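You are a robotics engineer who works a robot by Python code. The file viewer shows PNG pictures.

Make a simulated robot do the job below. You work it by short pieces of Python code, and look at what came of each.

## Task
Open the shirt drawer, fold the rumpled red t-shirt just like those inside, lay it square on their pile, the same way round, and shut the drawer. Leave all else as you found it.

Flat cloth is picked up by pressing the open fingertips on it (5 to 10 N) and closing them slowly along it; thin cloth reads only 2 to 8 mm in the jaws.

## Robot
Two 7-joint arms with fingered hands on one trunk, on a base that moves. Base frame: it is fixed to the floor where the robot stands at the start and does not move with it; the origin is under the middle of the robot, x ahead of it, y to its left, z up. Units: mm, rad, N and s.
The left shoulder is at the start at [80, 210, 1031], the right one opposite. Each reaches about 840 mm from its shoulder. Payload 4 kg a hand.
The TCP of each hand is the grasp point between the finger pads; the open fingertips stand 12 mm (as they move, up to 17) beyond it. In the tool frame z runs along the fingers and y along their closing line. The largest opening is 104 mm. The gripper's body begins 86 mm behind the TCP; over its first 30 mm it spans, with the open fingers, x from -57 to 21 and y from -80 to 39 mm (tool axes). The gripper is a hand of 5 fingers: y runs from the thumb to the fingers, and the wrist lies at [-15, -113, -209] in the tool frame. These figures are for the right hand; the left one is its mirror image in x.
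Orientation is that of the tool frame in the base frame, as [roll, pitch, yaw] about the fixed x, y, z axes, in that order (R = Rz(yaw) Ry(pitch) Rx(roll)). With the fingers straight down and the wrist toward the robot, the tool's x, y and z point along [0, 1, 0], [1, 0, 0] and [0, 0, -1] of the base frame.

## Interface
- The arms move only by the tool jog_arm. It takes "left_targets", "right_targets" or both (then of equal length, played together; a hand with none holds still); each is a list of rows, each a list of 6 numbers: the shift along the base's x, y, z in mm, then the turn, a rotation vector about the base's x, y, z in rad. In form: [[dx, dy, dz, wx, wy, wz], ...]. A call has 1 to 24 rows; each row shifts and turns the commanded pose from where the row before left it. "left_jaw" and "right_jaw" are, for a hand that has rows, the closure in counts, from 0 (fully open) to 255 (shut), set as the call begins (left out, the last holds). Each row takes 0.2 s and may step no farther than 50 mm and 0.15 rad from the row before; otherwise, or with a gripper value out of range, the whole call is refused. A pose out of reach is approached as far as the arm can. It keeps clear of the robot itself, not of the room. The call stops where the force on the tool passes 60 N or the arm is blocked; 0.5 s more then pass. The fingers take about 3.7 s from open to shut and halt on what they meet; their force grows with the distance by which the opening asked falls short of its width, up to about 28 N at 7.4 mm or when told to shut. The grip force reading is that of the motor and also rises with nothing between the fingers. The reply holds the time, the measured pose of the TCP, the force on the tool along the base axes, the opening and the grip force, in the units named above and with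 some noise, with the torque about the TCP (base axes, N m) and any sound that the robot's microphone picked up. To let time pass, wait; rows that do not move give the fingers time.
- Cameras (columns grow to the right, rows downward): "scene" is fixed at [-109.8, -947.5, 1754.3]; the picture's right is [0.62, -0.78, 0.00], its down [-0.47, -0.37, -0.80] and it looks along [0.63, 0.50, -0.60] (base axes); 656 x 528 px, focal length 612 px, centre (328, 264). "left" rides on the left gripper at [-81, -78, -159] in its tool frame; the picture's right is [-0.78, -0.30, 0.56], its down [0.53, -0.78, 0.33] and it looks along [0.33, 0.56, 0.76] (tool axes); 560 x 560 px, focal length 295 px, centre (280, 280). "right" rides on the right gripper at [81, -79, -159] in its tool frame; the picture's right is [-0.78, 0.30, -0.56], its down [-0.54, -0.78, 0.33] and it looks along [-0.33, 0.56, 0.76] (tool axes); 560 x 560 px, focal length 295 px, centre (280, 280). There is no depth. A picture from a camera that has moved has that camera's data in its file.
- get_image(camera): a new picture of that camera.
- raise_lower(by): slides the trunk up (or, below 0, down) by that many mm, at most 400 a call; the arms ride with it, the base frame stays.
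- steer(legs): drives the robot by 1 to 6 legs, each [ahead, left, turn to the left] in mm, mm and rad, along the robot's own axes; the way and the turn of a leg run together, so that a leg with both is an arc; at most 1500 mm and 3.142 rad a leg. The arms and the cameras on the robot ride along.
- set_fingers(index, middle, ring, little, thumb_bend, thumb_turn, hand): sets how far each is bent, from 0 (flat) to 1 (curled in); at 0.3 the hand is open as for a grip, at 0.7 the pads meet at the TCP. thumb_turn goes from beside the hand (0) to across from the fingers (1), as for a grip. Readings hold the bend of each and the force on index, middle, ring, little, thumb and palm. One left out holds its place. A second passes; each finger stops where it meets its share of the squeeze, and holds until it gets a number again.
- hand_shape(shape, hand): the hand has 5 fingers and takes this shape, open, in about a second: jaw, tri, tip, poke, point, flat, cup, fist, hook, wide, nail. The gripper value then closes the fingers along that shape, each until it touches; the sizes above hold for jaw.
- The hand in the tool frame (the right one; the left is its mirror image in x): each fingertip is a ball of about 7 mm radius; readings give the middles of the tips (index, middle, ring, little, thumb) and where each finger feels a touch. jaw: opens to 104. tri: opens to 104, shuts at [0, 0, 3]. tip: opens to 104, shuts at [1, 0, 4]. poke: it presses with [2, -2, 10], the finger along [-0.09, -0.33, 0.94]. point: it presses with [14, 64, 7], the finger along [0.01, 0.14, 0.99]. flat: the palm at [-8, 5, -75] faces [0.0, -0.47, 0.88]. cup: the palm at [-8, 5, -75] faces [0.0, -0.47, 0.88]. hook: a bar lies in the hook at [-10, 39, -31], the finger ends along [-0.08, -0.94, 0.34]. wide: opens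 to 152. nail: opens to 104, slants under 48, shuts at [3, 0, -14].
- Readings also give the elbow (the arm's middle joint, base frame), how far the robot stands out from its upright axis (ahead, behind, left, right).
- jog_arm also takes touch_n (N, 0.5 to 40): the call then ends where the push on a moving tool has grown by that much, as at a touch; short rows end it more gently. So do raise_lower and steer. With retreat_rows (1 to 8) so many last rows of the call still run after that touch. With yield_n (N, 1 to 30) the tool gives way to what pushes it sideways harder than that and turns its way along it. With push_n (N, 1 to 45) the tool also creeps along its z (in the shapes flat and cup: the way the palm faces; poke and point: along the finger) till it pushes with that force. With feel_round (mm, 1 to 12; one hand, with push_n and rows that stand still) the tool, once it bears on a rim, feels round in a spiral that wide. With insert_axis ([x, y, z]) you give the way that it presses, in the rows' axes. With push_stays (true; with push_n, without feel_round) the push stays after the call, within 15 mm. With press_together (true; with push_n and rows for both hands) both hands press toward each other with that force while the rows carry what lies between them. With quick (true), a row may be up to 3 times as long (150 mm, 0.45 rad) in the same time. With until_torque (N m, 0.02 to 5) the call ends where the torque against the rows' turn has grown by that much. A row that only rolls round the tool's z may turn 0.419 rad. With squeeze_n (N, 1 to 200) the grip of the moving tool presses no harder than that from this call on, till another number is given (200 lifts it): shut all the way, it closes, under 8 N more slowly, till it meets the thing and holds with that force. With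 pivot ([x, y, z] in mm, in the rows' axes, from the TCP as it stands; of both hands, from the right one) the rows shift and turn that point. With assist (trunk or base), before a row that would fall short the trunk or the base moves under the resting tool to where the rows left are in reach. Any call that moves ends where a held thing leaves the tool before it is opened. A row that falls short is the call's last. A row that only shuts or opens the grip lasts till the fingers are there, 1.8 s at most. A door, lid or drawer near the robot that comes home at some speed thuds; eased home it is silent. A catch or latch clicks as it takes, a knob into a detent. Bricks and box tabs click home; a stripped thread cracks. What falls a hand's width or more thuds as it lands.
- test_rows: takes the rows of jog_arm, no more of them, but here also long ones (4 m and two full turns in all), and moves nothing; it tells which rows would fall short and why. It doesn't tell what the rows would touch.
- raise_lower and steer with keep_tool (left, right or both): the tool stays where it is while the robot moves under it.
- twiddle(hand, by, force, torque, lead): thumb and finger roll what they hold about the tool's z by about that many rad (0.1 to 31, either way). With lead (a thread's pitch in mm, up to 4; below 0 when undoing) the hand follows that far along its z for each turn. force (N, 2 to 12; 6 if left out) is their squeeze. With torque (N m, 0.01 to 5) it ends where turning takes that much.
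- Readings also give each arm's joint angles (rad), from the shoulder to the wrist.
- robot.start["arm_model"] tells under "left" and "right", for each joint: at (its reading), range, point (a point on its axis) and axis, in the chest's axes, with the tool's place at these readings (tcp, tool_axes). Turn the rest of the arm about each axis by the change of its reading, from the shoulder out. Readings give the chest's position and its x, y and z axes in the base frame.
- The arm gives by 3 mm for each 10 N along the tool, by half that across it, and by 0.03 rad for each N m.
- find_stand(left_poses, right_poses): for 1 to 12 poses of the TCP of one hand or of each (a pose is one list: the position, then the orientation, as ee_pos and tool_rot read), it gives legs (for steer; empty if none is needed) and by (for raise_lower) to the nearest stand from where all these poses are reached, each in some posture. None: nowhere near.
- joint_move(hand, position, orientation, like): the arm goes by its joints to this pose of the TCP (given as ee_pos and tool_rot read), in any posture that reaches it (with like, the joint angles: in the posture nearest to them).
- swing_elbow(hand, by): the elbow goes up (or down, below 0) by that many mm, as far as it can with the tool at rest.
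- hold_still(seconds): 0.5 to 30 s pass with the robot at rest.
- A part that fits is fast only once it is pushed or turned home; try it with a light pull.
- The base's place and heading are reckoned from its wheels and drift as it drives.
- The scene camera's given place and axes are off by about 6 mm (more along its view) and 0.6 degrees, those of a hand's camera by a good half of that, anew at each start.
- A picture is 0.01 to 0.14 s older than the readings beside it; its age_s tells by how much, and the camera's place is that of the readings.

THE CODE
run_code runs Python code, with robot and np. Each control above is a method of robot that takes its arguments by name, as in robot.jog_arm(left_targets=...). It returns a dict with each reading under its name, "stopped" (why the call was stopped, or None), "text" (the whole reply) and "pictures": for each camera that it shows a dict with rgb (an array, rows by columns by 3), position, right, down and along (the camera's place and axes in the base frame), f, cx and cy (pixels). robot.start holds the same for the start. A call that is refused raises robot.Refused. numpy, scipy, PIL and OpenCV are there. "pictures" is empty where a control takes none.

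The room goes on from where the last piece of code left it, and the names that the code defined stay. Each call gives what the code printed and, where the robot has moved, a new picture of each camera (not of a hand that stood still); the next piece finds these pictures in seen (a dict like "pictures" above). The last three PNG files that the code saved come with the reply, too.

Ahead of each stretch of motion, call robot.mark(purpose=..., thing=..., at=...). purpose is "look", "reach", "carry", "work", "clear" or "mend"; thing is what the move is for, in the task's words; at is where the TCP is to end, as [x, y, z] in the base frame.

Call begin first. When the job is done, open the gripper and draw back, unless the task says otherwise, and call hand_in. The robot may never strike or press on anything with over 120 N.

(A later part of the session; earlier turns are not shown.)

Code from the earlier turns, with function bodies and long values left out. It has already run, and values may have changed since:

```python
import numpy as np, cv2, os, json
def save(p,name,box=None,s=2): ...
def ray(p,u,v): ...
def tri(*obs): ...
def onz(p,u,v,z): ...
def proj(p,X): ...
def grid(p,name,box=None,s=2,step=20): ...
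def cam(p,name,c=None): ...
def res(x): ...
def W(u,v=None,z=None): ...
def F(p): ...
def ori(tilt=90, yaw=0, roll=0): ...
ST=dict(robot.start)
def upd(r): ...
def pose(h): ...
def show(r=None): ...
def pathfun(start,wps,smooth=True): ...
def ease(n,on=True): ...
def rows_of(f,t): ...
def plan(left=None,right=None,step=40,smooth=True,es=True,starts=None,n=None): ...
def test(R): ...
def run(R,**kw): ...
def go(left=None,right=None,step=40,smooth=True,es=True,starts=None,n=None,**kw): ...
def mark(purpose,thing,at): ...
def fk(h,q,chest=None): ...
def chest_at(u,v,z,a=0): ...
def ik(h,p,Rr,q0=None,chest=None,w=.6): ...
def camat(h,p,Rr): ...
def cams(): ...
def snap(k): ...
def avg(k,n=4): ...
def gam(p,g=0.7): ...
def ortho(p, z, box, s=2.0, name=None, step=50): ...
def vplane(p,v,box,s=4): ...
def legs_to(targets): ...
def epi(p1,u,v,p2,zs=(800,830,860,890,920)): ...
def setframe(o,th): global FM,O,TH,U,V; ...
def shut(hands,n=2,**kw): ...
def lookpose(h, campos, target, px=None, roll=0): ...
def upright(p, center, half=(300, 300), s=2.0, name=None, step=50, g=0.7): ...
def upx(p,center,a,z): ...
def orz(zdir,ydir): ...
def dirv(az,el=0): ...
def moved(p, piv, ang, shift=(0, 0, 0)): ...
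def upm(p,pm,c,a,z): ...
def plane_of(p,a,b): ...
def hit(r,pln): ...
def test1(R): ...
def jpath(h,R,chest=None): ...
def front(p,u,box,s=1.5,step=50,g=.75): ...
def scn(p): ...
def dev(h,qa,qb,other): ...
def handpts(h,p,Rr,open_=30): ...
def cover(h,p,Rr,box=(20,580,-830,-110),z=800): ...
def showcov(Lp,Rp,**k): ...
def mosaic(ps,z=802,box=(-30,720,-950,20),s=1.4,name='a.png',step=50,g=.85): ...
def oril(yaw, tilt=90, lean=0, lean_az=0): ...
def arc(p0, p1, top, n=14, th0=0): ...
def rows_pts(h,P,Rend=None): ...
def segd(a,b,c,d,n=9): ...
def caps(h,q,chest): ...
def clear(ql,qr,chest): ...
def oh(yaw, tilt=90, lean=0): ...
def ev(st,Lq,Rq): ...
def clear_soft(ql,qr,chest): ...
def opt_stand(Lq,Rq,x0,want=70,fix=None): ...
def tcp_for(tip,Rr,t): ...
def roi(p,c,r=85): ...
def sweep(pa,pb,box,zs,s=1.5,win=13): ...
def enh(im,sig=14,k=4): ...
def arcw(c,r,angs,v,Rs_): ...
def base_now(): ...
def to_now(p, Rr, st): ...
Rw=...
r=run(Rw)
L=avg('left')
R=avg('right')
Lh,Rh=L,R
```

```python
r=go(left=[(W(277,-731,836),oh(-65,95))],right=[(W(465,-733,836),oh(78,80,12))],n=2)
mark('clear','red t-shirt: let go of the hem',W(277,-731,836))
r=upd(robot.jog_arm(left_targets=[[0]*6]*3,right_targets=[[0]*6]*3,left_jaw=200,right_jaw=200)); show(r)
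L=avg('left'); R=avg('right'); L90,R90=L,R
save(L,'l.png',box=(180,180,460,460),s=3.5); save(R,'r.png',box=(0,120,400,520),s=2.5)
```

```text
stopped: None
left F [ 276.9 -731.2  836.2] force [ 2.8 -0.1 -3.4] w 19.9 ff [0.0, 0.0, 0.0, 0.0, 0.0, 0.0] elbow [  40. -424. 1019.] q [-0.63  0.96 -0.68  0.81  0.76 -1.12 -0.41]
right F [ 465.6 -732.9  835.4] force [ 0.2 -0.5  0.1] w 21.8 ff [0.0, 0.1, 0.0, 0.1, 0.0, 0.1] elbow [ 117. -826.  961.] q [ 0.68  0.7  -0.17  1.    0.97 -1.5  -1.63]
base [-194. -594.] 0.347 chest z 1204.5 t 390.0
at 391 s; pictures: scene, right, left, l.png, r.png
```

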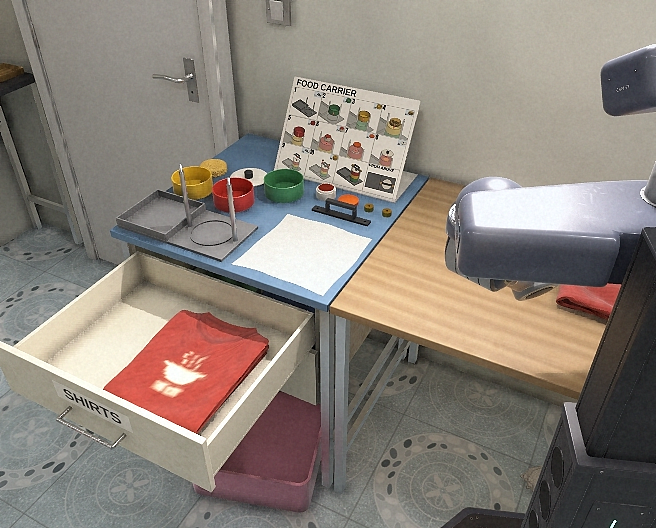

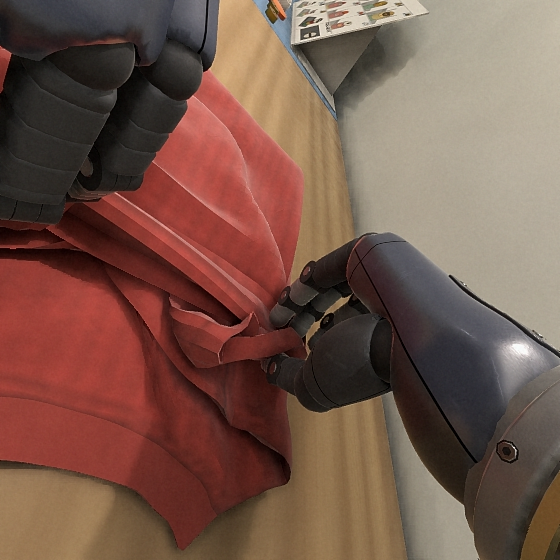

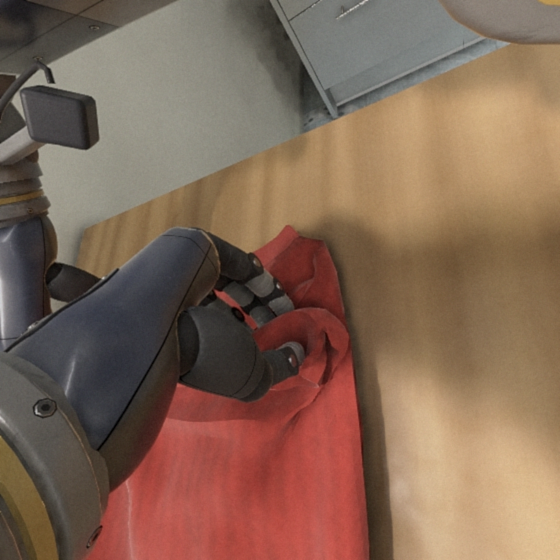

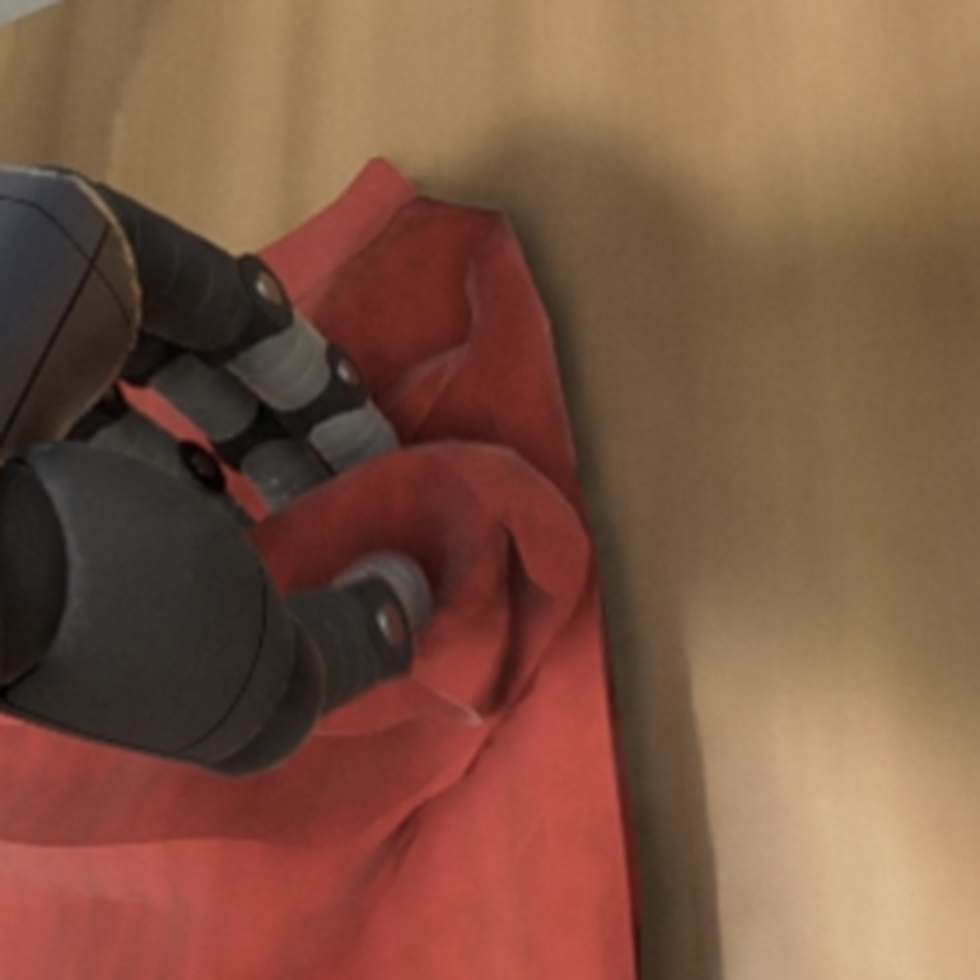

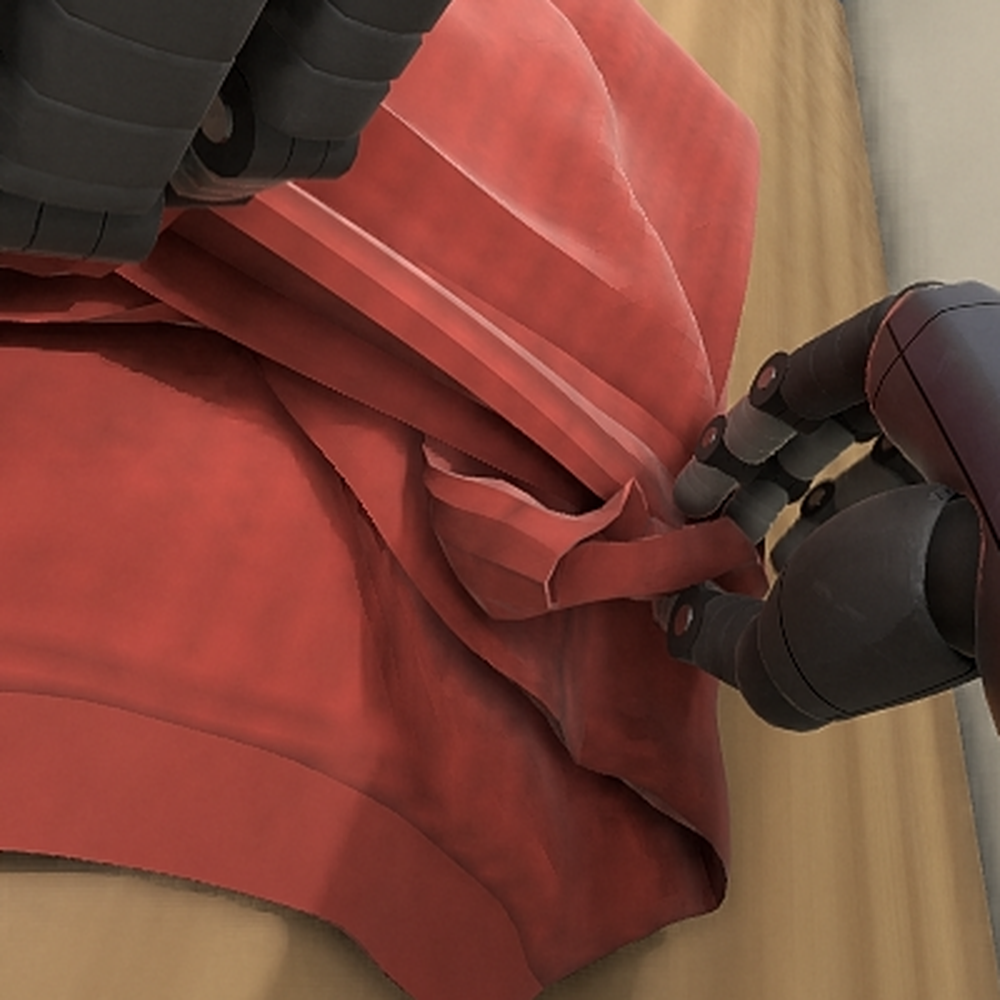

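```python
mark('work','red t-shirt: brush the hem flat',W(277,-765,836))
r=go(left=[(W(277,-763,836),oh(-65,95))],right=[(W(465,-765,836),oh(78,80,12))],n=5,es=False); show(r)
L=avg('left'); R=avg('right'); L91,R91=L,R
save(L,'l.png',box=(160,200,460,500),s=3.3); save(R,'r.png',box=(0,120,400,520),s=2.5)
```

```text
stopped: None
left F [ 276.8 -763.6  836.4] force [ 2.9 -0.6 -4. ] w 17.9 ff [0.1, 0.1, 0.0, 0.1, 0.0, 0.0] elbow [  44. -451. 1035.] q [-0.73  1.02 -0.68  0.68  0.77 -1.07 -0.41]
right F [ 465.3 -765.1  836.4] force [-0.8  1.1 -0.7] w 17.6 ff [0.1, 0.0, 0.0, 0.0, 0.0, 0.0] elbow [ 120. -838.  967.] q [ 0.74  0.73 -0.15  0.95  0.98 -1.54 -1.69]
base [-194. -594.] 0.347 chest z 1204.5 t 392.2
at 393 s; pictures: scene, right, left, l.png, r.png
```

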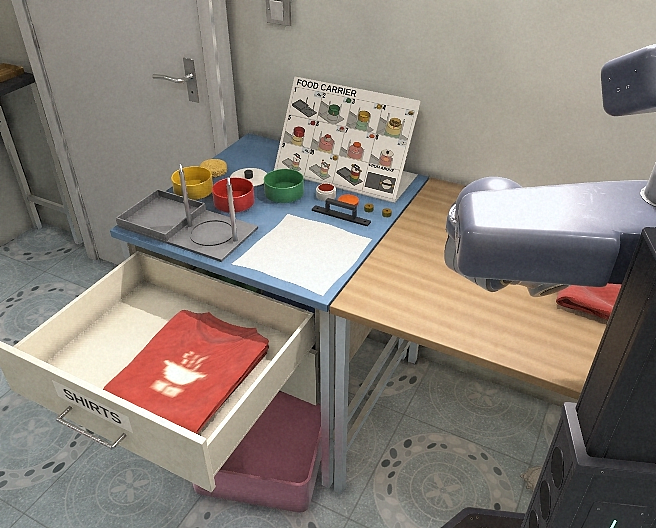

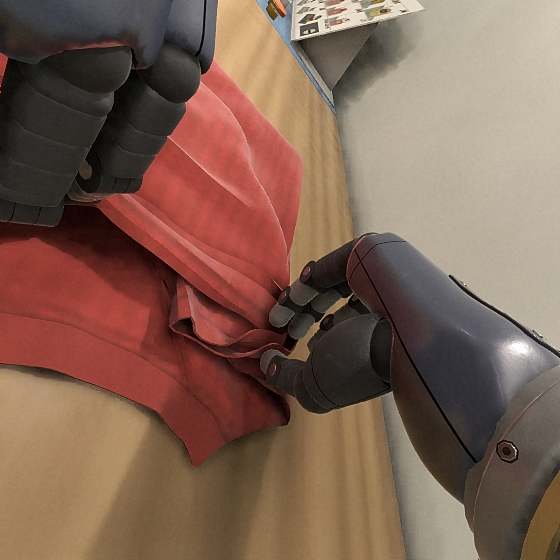

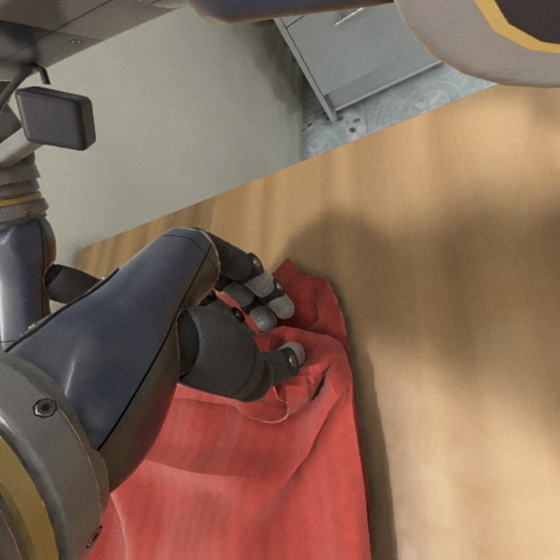

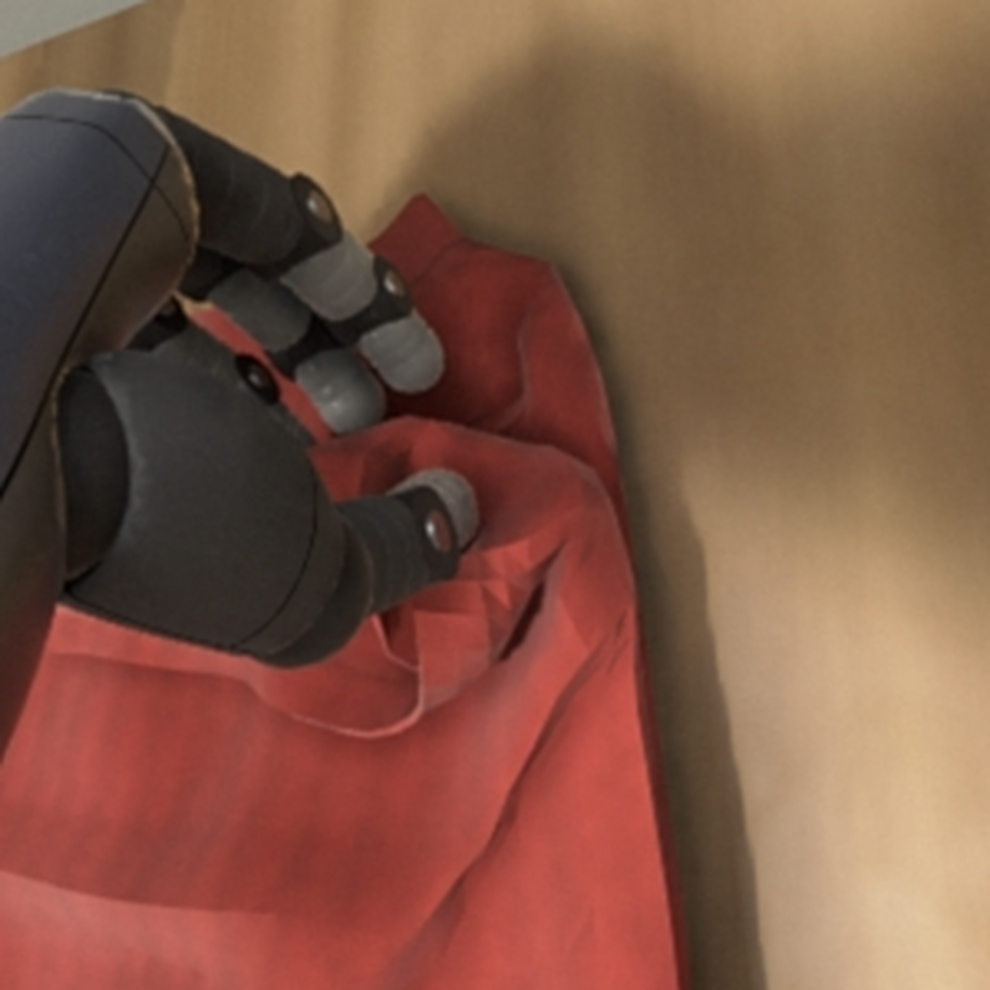

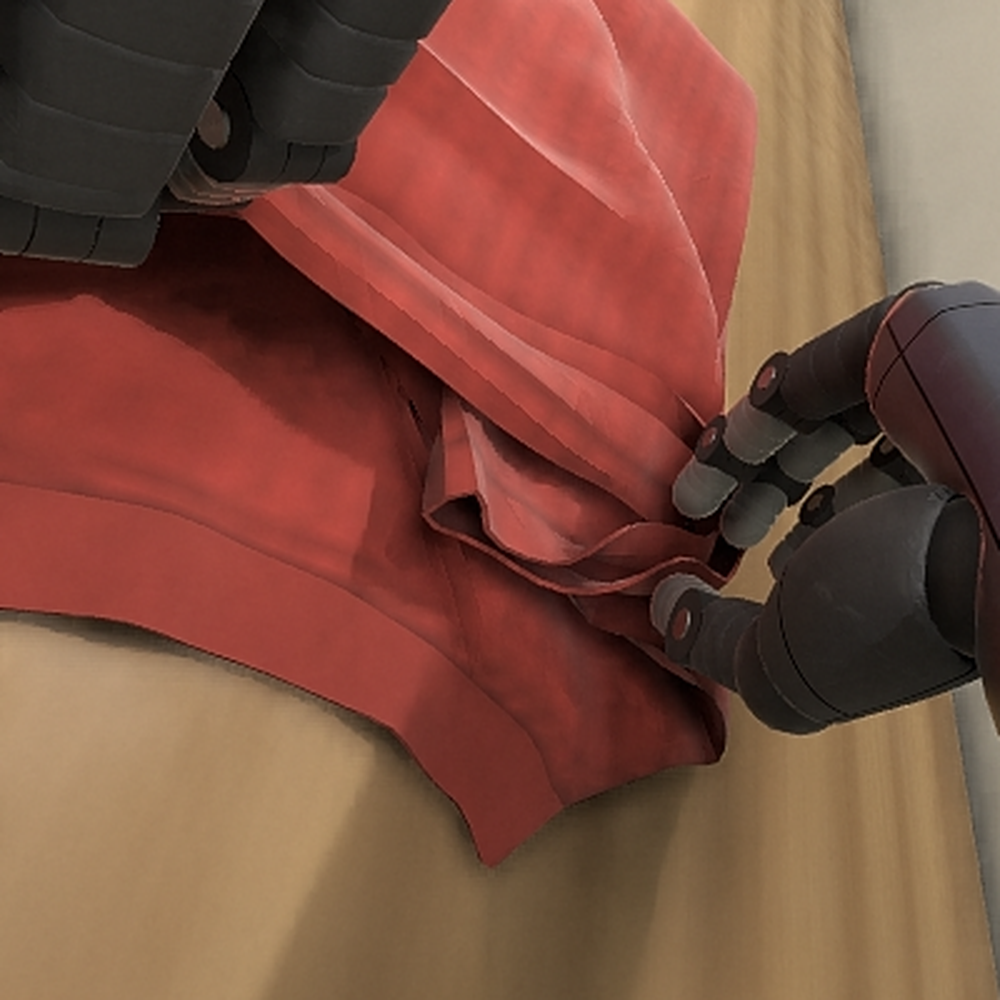

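```python
r=go(left=[(W(277,-795,834),oh(-65,95))],right=[(W(465,-797,834),oh(78,80,12))],n=5,es=False); show(r)
L=avg('left'); R=avg('right'); L92,R92=L,R
save(L,'l.png',box=(160,200,460,500),s=3.3); save(R,'r.png',box=(0,120,400,520),s=2.5)
```

```text
stopped: None
left F [ 277.4 -794.5  833.3] force [ 3.5  0.3 -4. ] w 17.9 ff [0.0, 0.1, 0.0, 0.1, 0.0, 0.0] elbow [  44. -479. 1052.] q [-0.83  1.09 -0.66  0.52  0.78 -0.99 -0.41]
right F [ 464.  -797.2  833.4] force [-1.1  2.  -0.8] w 20.7 ff [0.0, 0.0, 0.0, 0.0, 0.0, 0.1] elbow [ 124. -849.  973.] q [ 0.78  0.76 -0.14  0.89  0.98 -1.57 -1.74]
base [-194. -594.] 0.347 chest z 1204.4 t 394.0
at 395 s; pictures: scene, right, left, l.png, r.png
```

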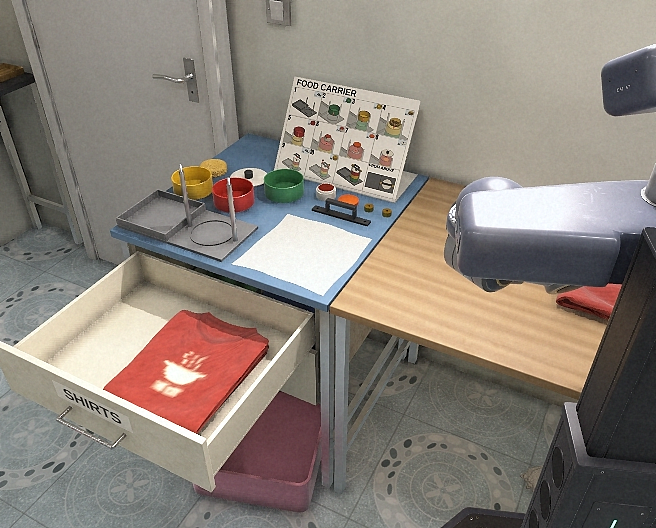

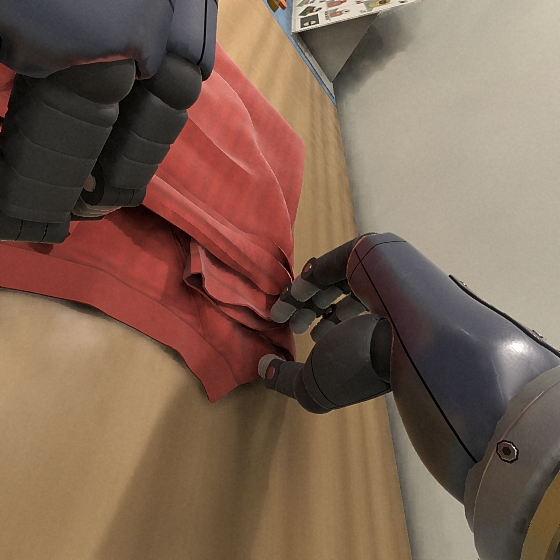

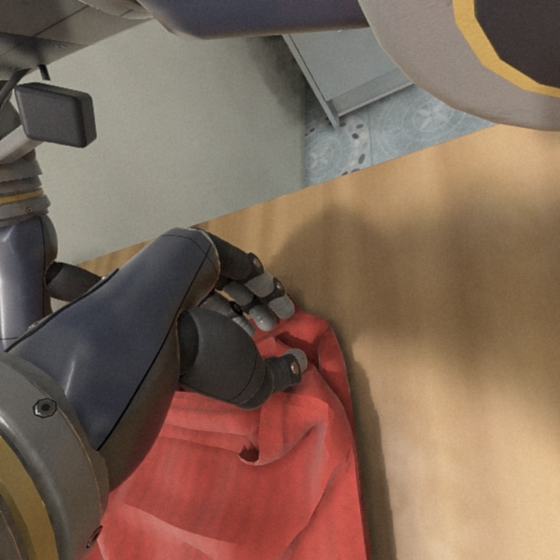

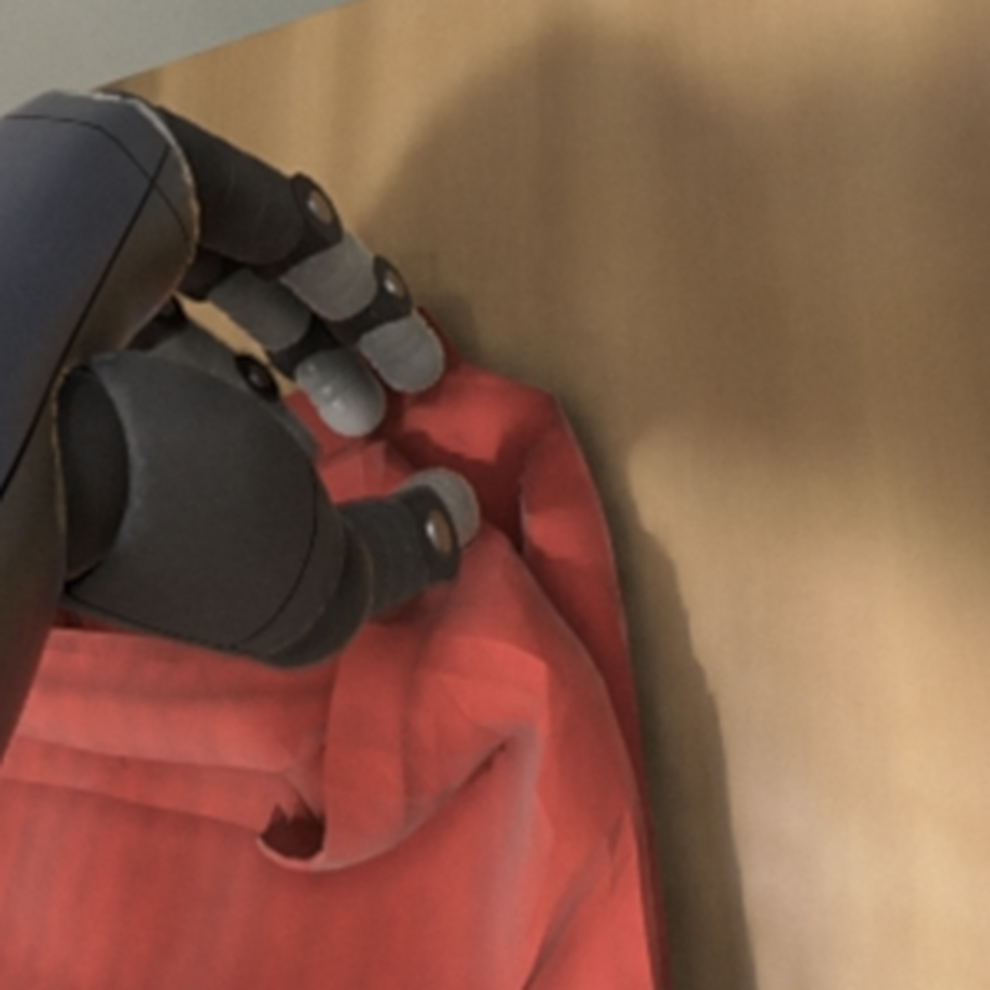

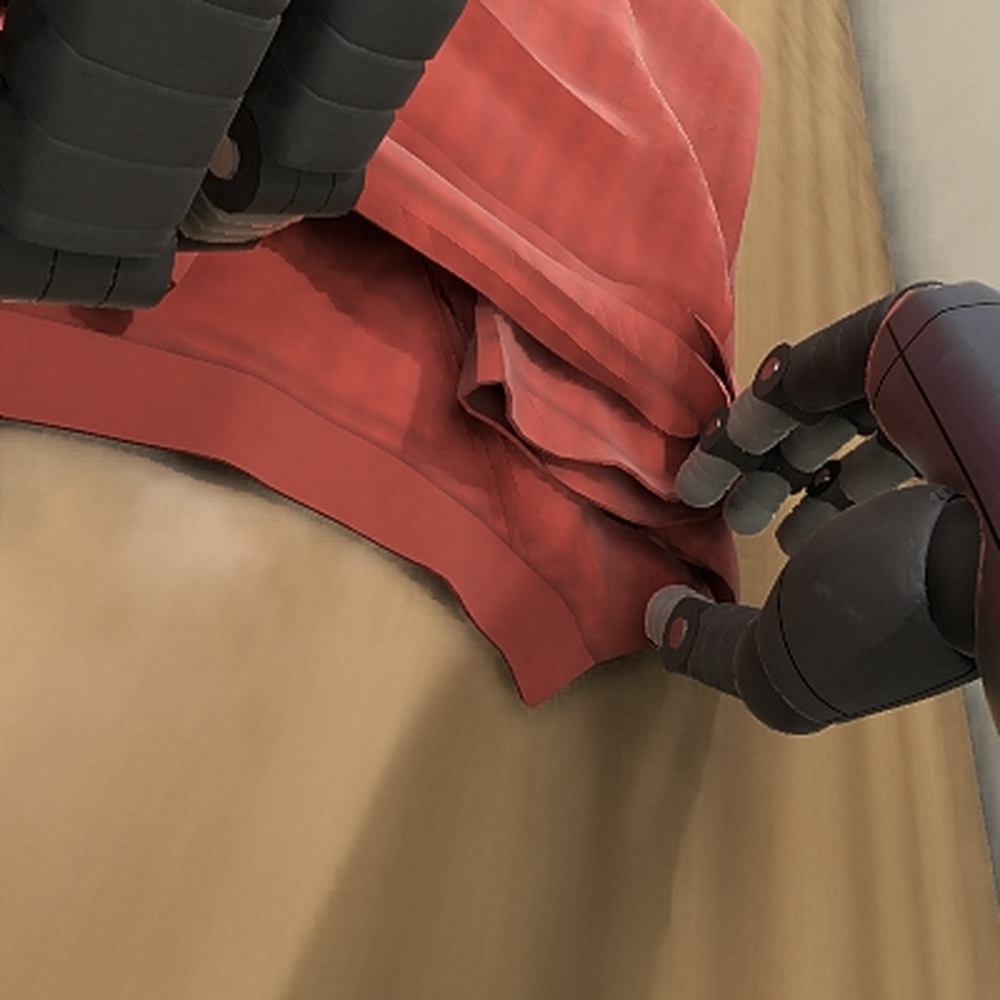

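```python
mark('clear','red t-shirt: lift off the hem',W(270,-740,930))
r=go(left=[(W(277,-793,860),oh(-65,95)),(W(270,-730,935),oh(-65,92))],right=[(W(465,-797,860),oh(78,80,12)),(W(475,-750,935),oh(78,80,12))],step=30); show(r)
L=avg('left'); R=avg('right'); L93,R93=L,R
save(L,'l.png',s=1.8); save(R,'r.png',s=1.8)
mosaic([L,R],815,box=(150,620,-900,-400),s=2,name='a.png')
```

```text
stopped: None
left F [ 270.5 -729.8  935.4] force [ 5.   1.  -4.3] w 22.6 ff [0.0, 0.0, 0.1, 0.0, 0.1, 0.1] elbow [  55. -412. 1037.] q [-0.56  1.03 -0.68  1.05  0.78 -1.3  -0.3 ]
right F [ 475.6 -750.   936.2] force [-0.2  0.8 -1.7] w 21.1 ff [0.0, 0.0, 0.0, 0.0, 0.1, 0.1] elbow [ 150. -840.  992.] q [ 0.7   0.85 -0.14  1.09  0.99 -1.68 -1.46]
base [-194. -594.] 0.347 chest z 1204.4 t 396.2
at 396 s; pictures: scene, right, left, l.png, r.png, a.png
```

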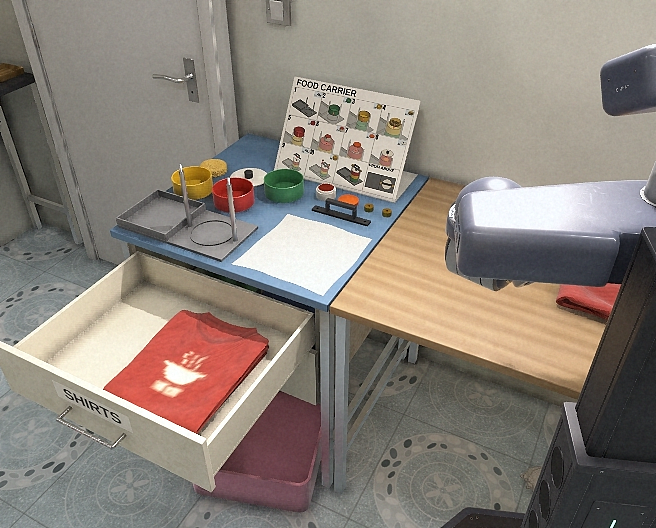

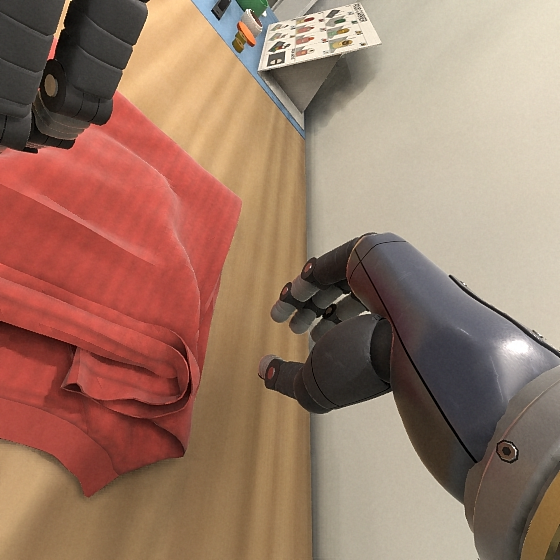

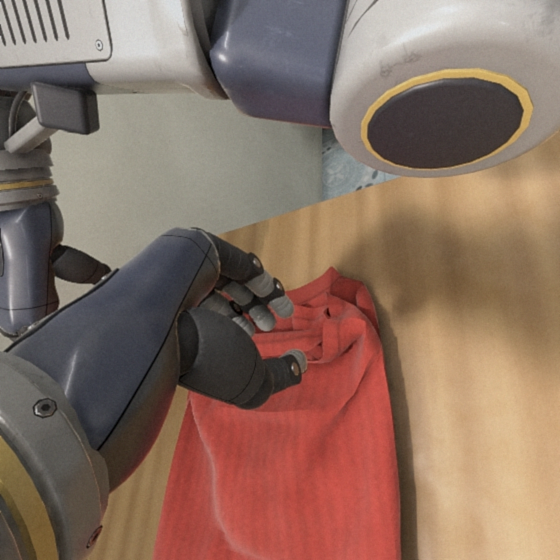

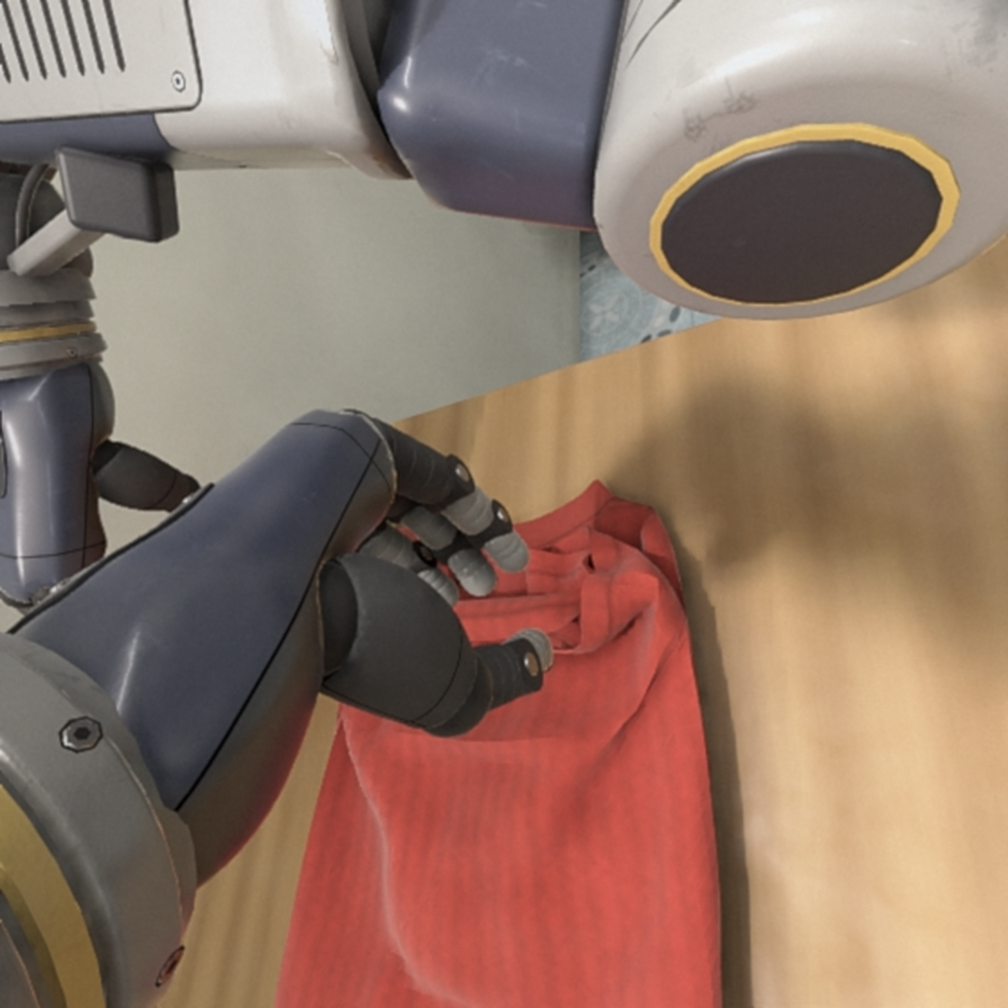

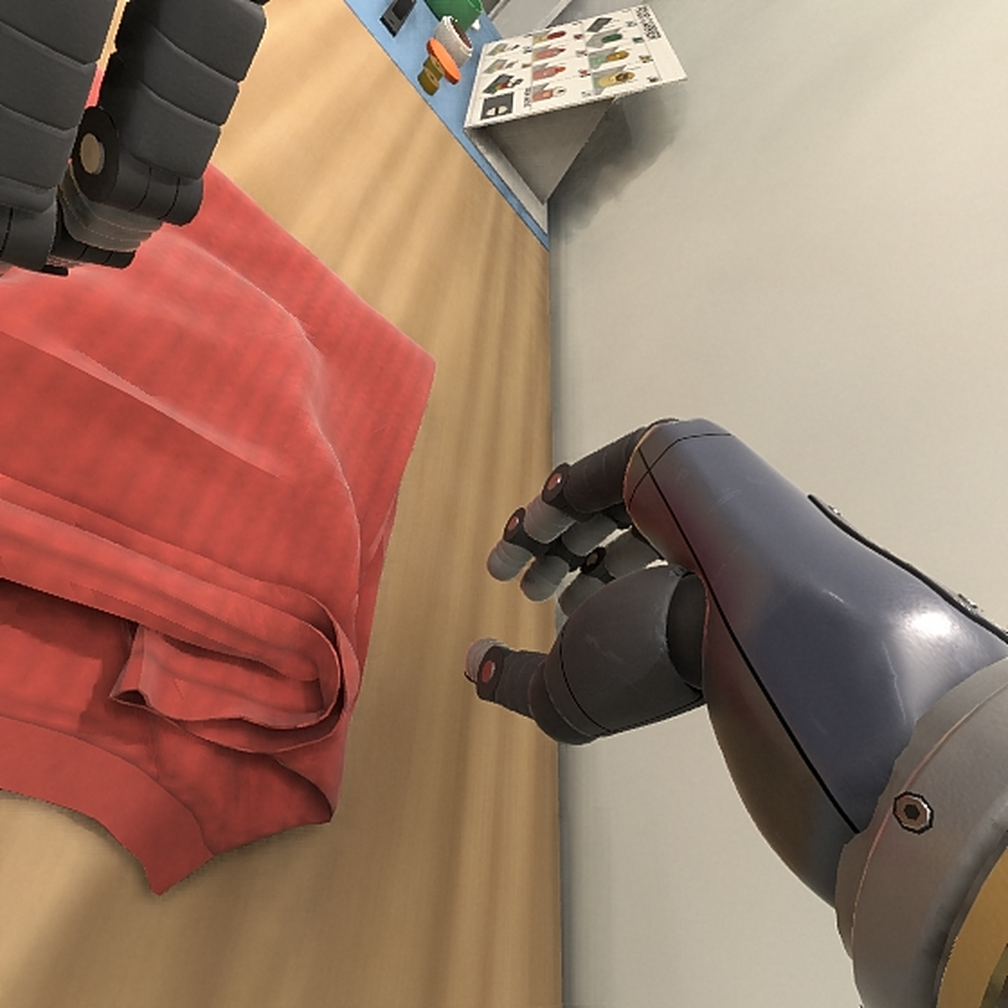

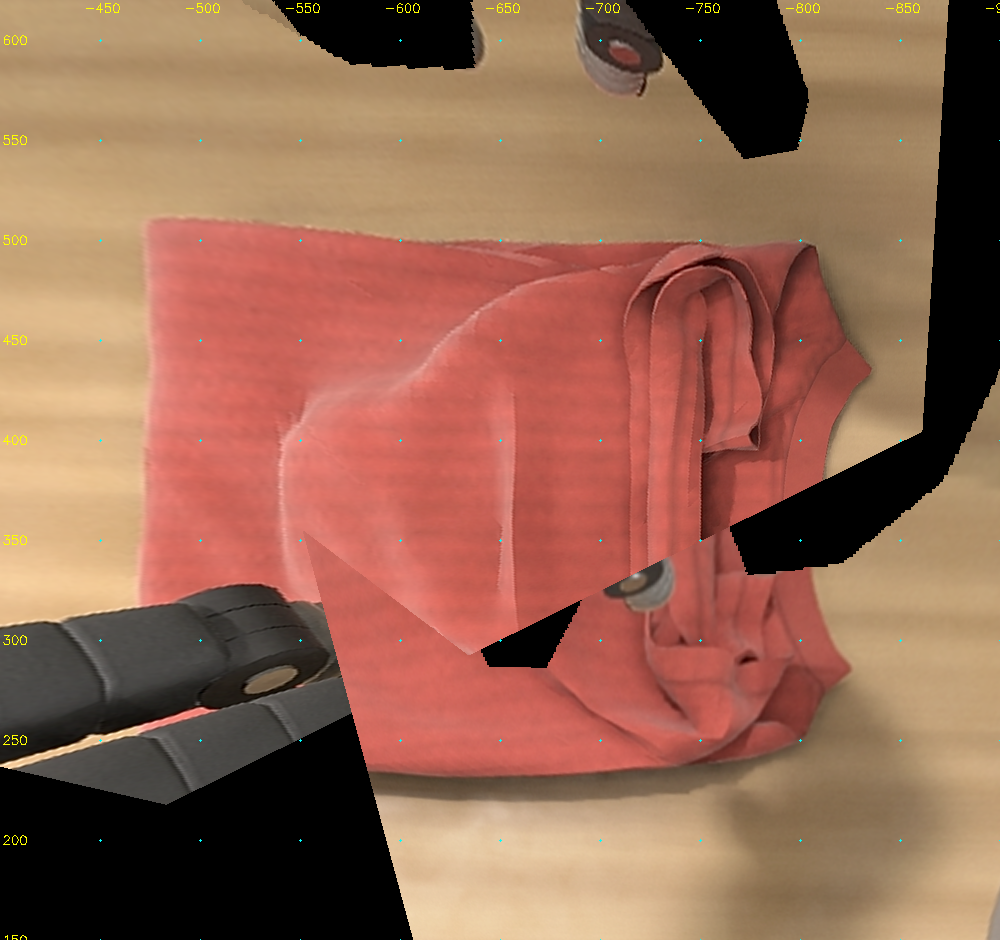

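```python
print(F(np.array(R92['position'])).round(),F(np.array(R93['position'])).round(),F(np.array(L92['position'])).round(),F(np.array(L93['position'])).round())
from PIL import Image
def two(pa,pb,z,box,s=3,name='a.png'):
    ortho(pa,z,box,s=s,name='t1.png',step=20); ortho(pb,z,box,s=s,name='t2.png',step=20)
    a=Image.open('t1.png'); b=Image.open('t2.png')
    c=Image.new('RGB',(a.width+b.width,a.height)); c.paste(a,(0,0)); c.paste(b,(a.width,0)); c.save(name)
    import os; os.remove('t1.png'); os.remove('t2.png')
two(R92,R93,830,(300,520,-840,-640),s=3.5,name='a.png')
two(L92,L93,830,(220,380,-840,-640),s=3.5,name='b.png')
```

```text
[ 331. -880.  952.] [ 343. -834. 1054.] [ 173. -770.  997.] [ 162. -697. 1095.]
at 396 s; pictures: a.png, b.png
```

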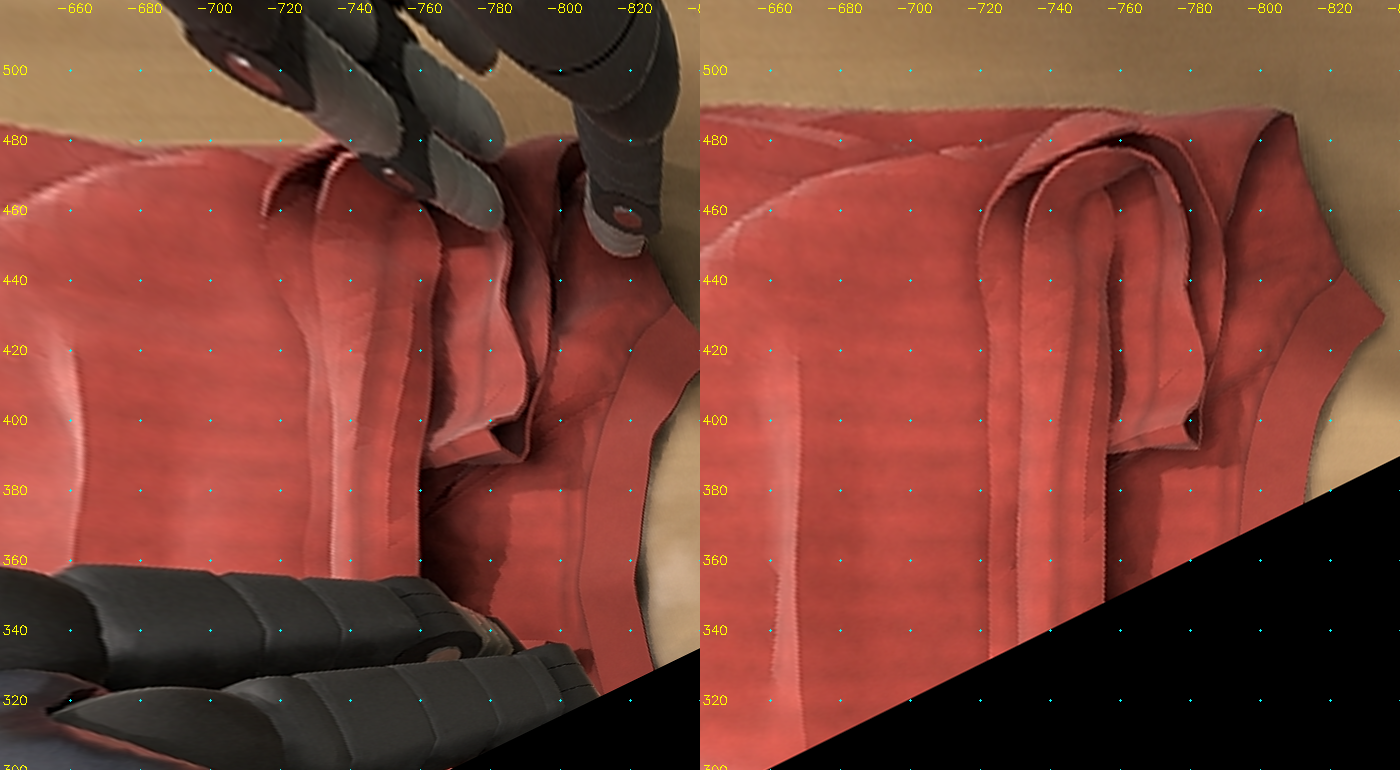

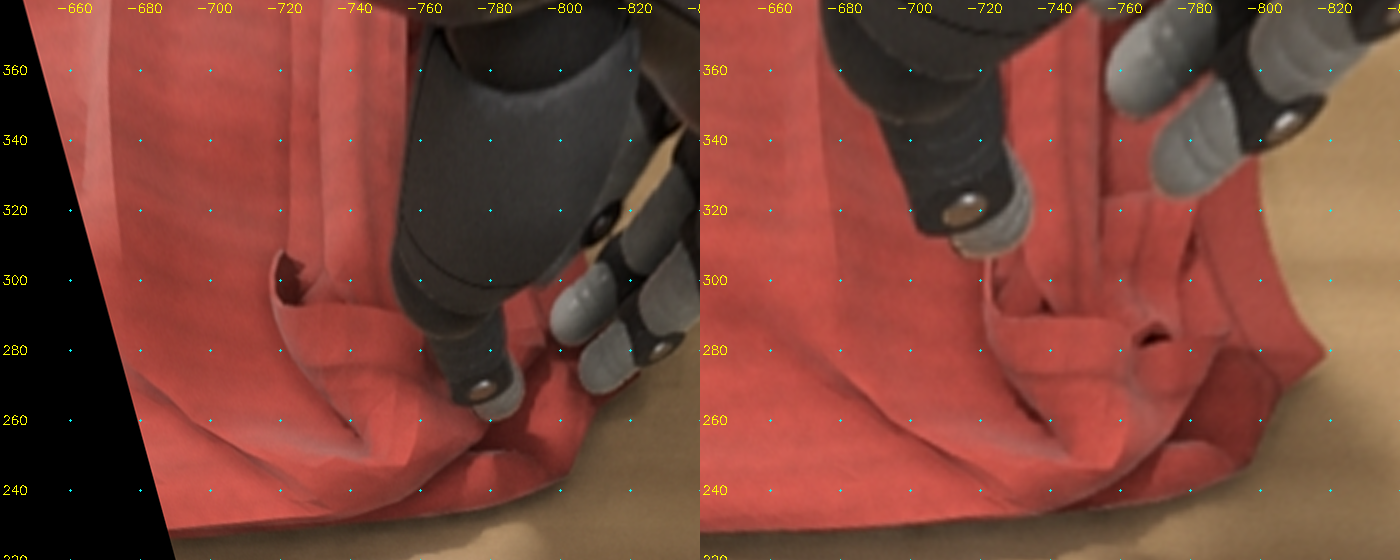

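```python
print(ST['trunk travel left (down, up)'], ST['stands out'])
am=robot.start['arm_model']
for h in ('left','right'):
    try: print(h,[np.round(j['range'],2).tolist() for j in am[h]['joints']])
    except Exception as e: print(h, am[h] if h=='left' else '')
for nm,P,(a,b) in [('foot',Lh,(338,114)),('foot',L91,(333,119)),('foot',L92,(335,126)),('wallfoot',L92,(305,150)),('plinth r',L91,(490,78)),('plinth r',L92,(410,88))]:
    print(nm,F(onz(P,a,b,0)).round())
for st in [(370,-1400,1150,90),(300,-1400,1150,85),(250,-1430,1150,80),(250,-1430,1080,80),(370,-1470,1080,90)]:
    print('--')
    ev(st,((300,-775,829),oh(65,90)),((450,-775,829),oh(115,90)))
    ev(st,((290,-890,822),oh(70,85)),((455,-890,822),oh(110,85)))
    ev(st,((268,-945,808),oh(85,25)),((475,-945,808),oh(95,25)))
```

```text
[-580.0, 260.0] [630.0, 270.0, 300.0, 560.0]
left {'at': [0.04171, 0.22811, 0.10716, 2.41728, 0.074, -2.00364, -0.09879], 'range': [[-1.8675, 1.8675], [-1.15192, 2.16421], [-2.56563, 2.56563], [0.03491, 2.56563], [-2.86234, 2.86234], [-2.00713, 2.00713], [-3.00197, 3.00197]], 'point': [[77.8, 209.8, 70.3], [78.0, 209.8, 0.3], [98.5, 210.7, -87.3], [127.1, 209.7, -296.3], [154.5, 216.1, -202.4], [249.8, 234.5, -23.0], [292.0, 234.6, -78.8]], 'axis': [[-0.002, -0.0002, 1.0], [0.0417, -0.9991, -0.0001], [-0.2279, -0.0096, 0.9736], [0.1455, -0.9891, 0.0243], [-0.4672, -0.0903, -0.8795], [0.0807, -0.995, 0.0593], [-0.6033, -0.0014, 0.7975]], 'slides': [False, False, False, False, False, False, False], 'tcp': [363.7, 219.8, -232.0], 'tool_axes': [[-0.002, 1.0, 0.0002], [1.0, 0.002, 0.0019], [0.0019, 0.0002, -1.0]]}
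right 
foot [  520. -1805.     0.]
foot [  529. -1819.     0.]
foot [  532. -1812.     0.]
wallfoot [  681. -1750.     0.]
plinth r [  -27. -1692.     0.]
plinth r [  221. -1838.     0.]
--
(370, -1400, 1150, 90) L [ 0.1   0.77 -0.47  1.21  0.38 -1.26 -0.07] 0.0 R [ 0.02  0.74 -0.29  1.22  0.31 -1.29 -0.16] 0.0 clr (20, 'cam', 'cam') elb [  133. -1128.   922.] [  589. -1135.   915.]
(370, -1400, 1150, 90) L [ 0.02  0.31 -0.29  1.78  0.13 -1.34 -0.04] 0.0 R [ 0.12  0.31 -0.39  1.78  0.15 -1.34 -0.03] 0.0 clr (26, 'cam', 'cam') elb [  153. -1249.   859.] [  596. -1248.   859.]
(370, -1400, 1150, 90) L [-0.23 -0.39 -0.14  1.59  0.43  0.63 -0.47] 0.0 R [ 1.41 -0.84 -0.57  1.6   1.77 -1.11 -2.5 ] 0.0 clr (27, 'cam', 'cam') elb [  128. -1449.   880.] [  350. -1370.   963.]
--
(300, -1400, 1150, 85) L [ 0.04  0.76 -0.47  1.22  0.29 -1.26  0.08] 0.0 R [ 0.06  0.78 -0.28  1.15  0.4  -1.28 -0.31] 0.0 clr (20, 'cam', 'cam') elb [   97. -1109.   921.] [  551. -1146.   923.]
(300, -1400, 1150, 85) L [-0.06  0.32 -0.33  1.77 -0.   -1.35  0.16] 0.0 R [ 0.19  0.34 -0.34  1.74  0.29 -1.35 -0.21] 0.0 clr (26, 'cam', 'cam') elb [  103. -1227.   860.] [  545. -1261.   862.]
(300, -1400, 1150, 85) L [-0.07 -0.35 -0.42  1.55  0.64  0.75 -0.75] 0.0 R [ 1.32 -0.64 -0.6   1.59  1.8  -1.04 -2.33] 0.0 clr (27, 'cam', 'cam') elb [   71. -1421.   875.] [  328. -1383.   920.]
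--
(250, -1430, 1150, 80) L [ 0.04  0.85 -0.49  1.08  0.28 -1.21  0.15] 0.0 R [ 0.02  0.95 -0.29  0.84  0.51 -1.18 -0.44] 0.0 clr (20, 'cam', 'cam') elb [   76. -1104.   939.] [  522. -1162.   961.]
(250, -1430, 1150, 80) L [-0.06  0.41 -0.36  1.65 -0.04 -1.33  0.27] 0.0 R [ 0.15  0.49 -0.3   1.53  0.39 -1.31 -0.33] 0.0 clr (26, 'cam', 'cam') elb [   74. -1214.   868.] [  517. -1272.   877.]
(250, -1430, 1150, 80) L [-0.88 -0.18  0.12  1.46 -2.02 -0.98  2.08] 0.0 R [ 1.3  -0.39 -0.81  1.48  1.91 -0.87 -2.26] 0.0 clr (27, 'cam', 'cam') elb [   -5. -1354.   858.] [  345. -1416.   878.]
--
(250, -1430, 1080, 80) L [ 0.04  0.96 -0.49  1.14  0.33 -1.37  0.17] 0.0 R [ 0.03  1.05 -0.29  0.91  0.51 -1.33 -0.38] 0.0 clr (20, 'cam', 'cam') elb [   78. -1081.   894.] [  528. -1145.   915.]
(250, -1430, 1080, 80) L [-0.04  0.57 -0.39  1.73  0.02 -1.55  0.29] 0.0 R [ 0.14  0.63 -0.28  1.6   0.41 -1.5  -0.25] 0.0 clr (26, 'cam', 'cam') elb [   81. -1172.   818.] [  525. -1238.   827.]
(250, -1430, 1080, 80) L [-0.8  -0.2   0.05  1.71 -1.88 -0.87  1.82] 0.0 R [ 1.04 -0.35 -0.73  1.74  1.83 -0.65 -2.03] 0.0 clr (27, 'cam', 'cam') elb [   -8. -1361.   790.] [  365. -1443.   804.]
--
(370, -1470, 1080, 90) L [ 0.06  1.11 -0.52  0.86  0.54 -1.23 -0.09] 0.0 R [-0.01  1.07 -0.3   0.87  0.39 -1.28 -0.19] 0.0 clr (20, 'cam', 'cam') elb [  134. -1132.   931.] [  584. -1138.   920.]
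(370, -1470, 1080, 90) L [ 0.09  0.66 -0.38  1.58  0.26 -1.45  0.03] 0.0 R [ 0.03  0.64 -0.28  1.58  0.23 -1.46 -0.02] 0.0 clr (26, 'cam', 'cam') elb [  138. -1223.   832.] [  591. -1227.   829.]
(370, -1470, 1080, 90) L [-0.05 -0.2  -0.23  1.71  0.57  0.32 -0.63] 0.0 R [-0.04 -0.2  -0.23  1.71  0.53  0.32 -0.59] 0.0 clr (27, 'cam', 'cam') elb [  152. -1470.   790.] [  588. -1471.   790.]
at 396 s; pictures: none, as the robot has not moved
```

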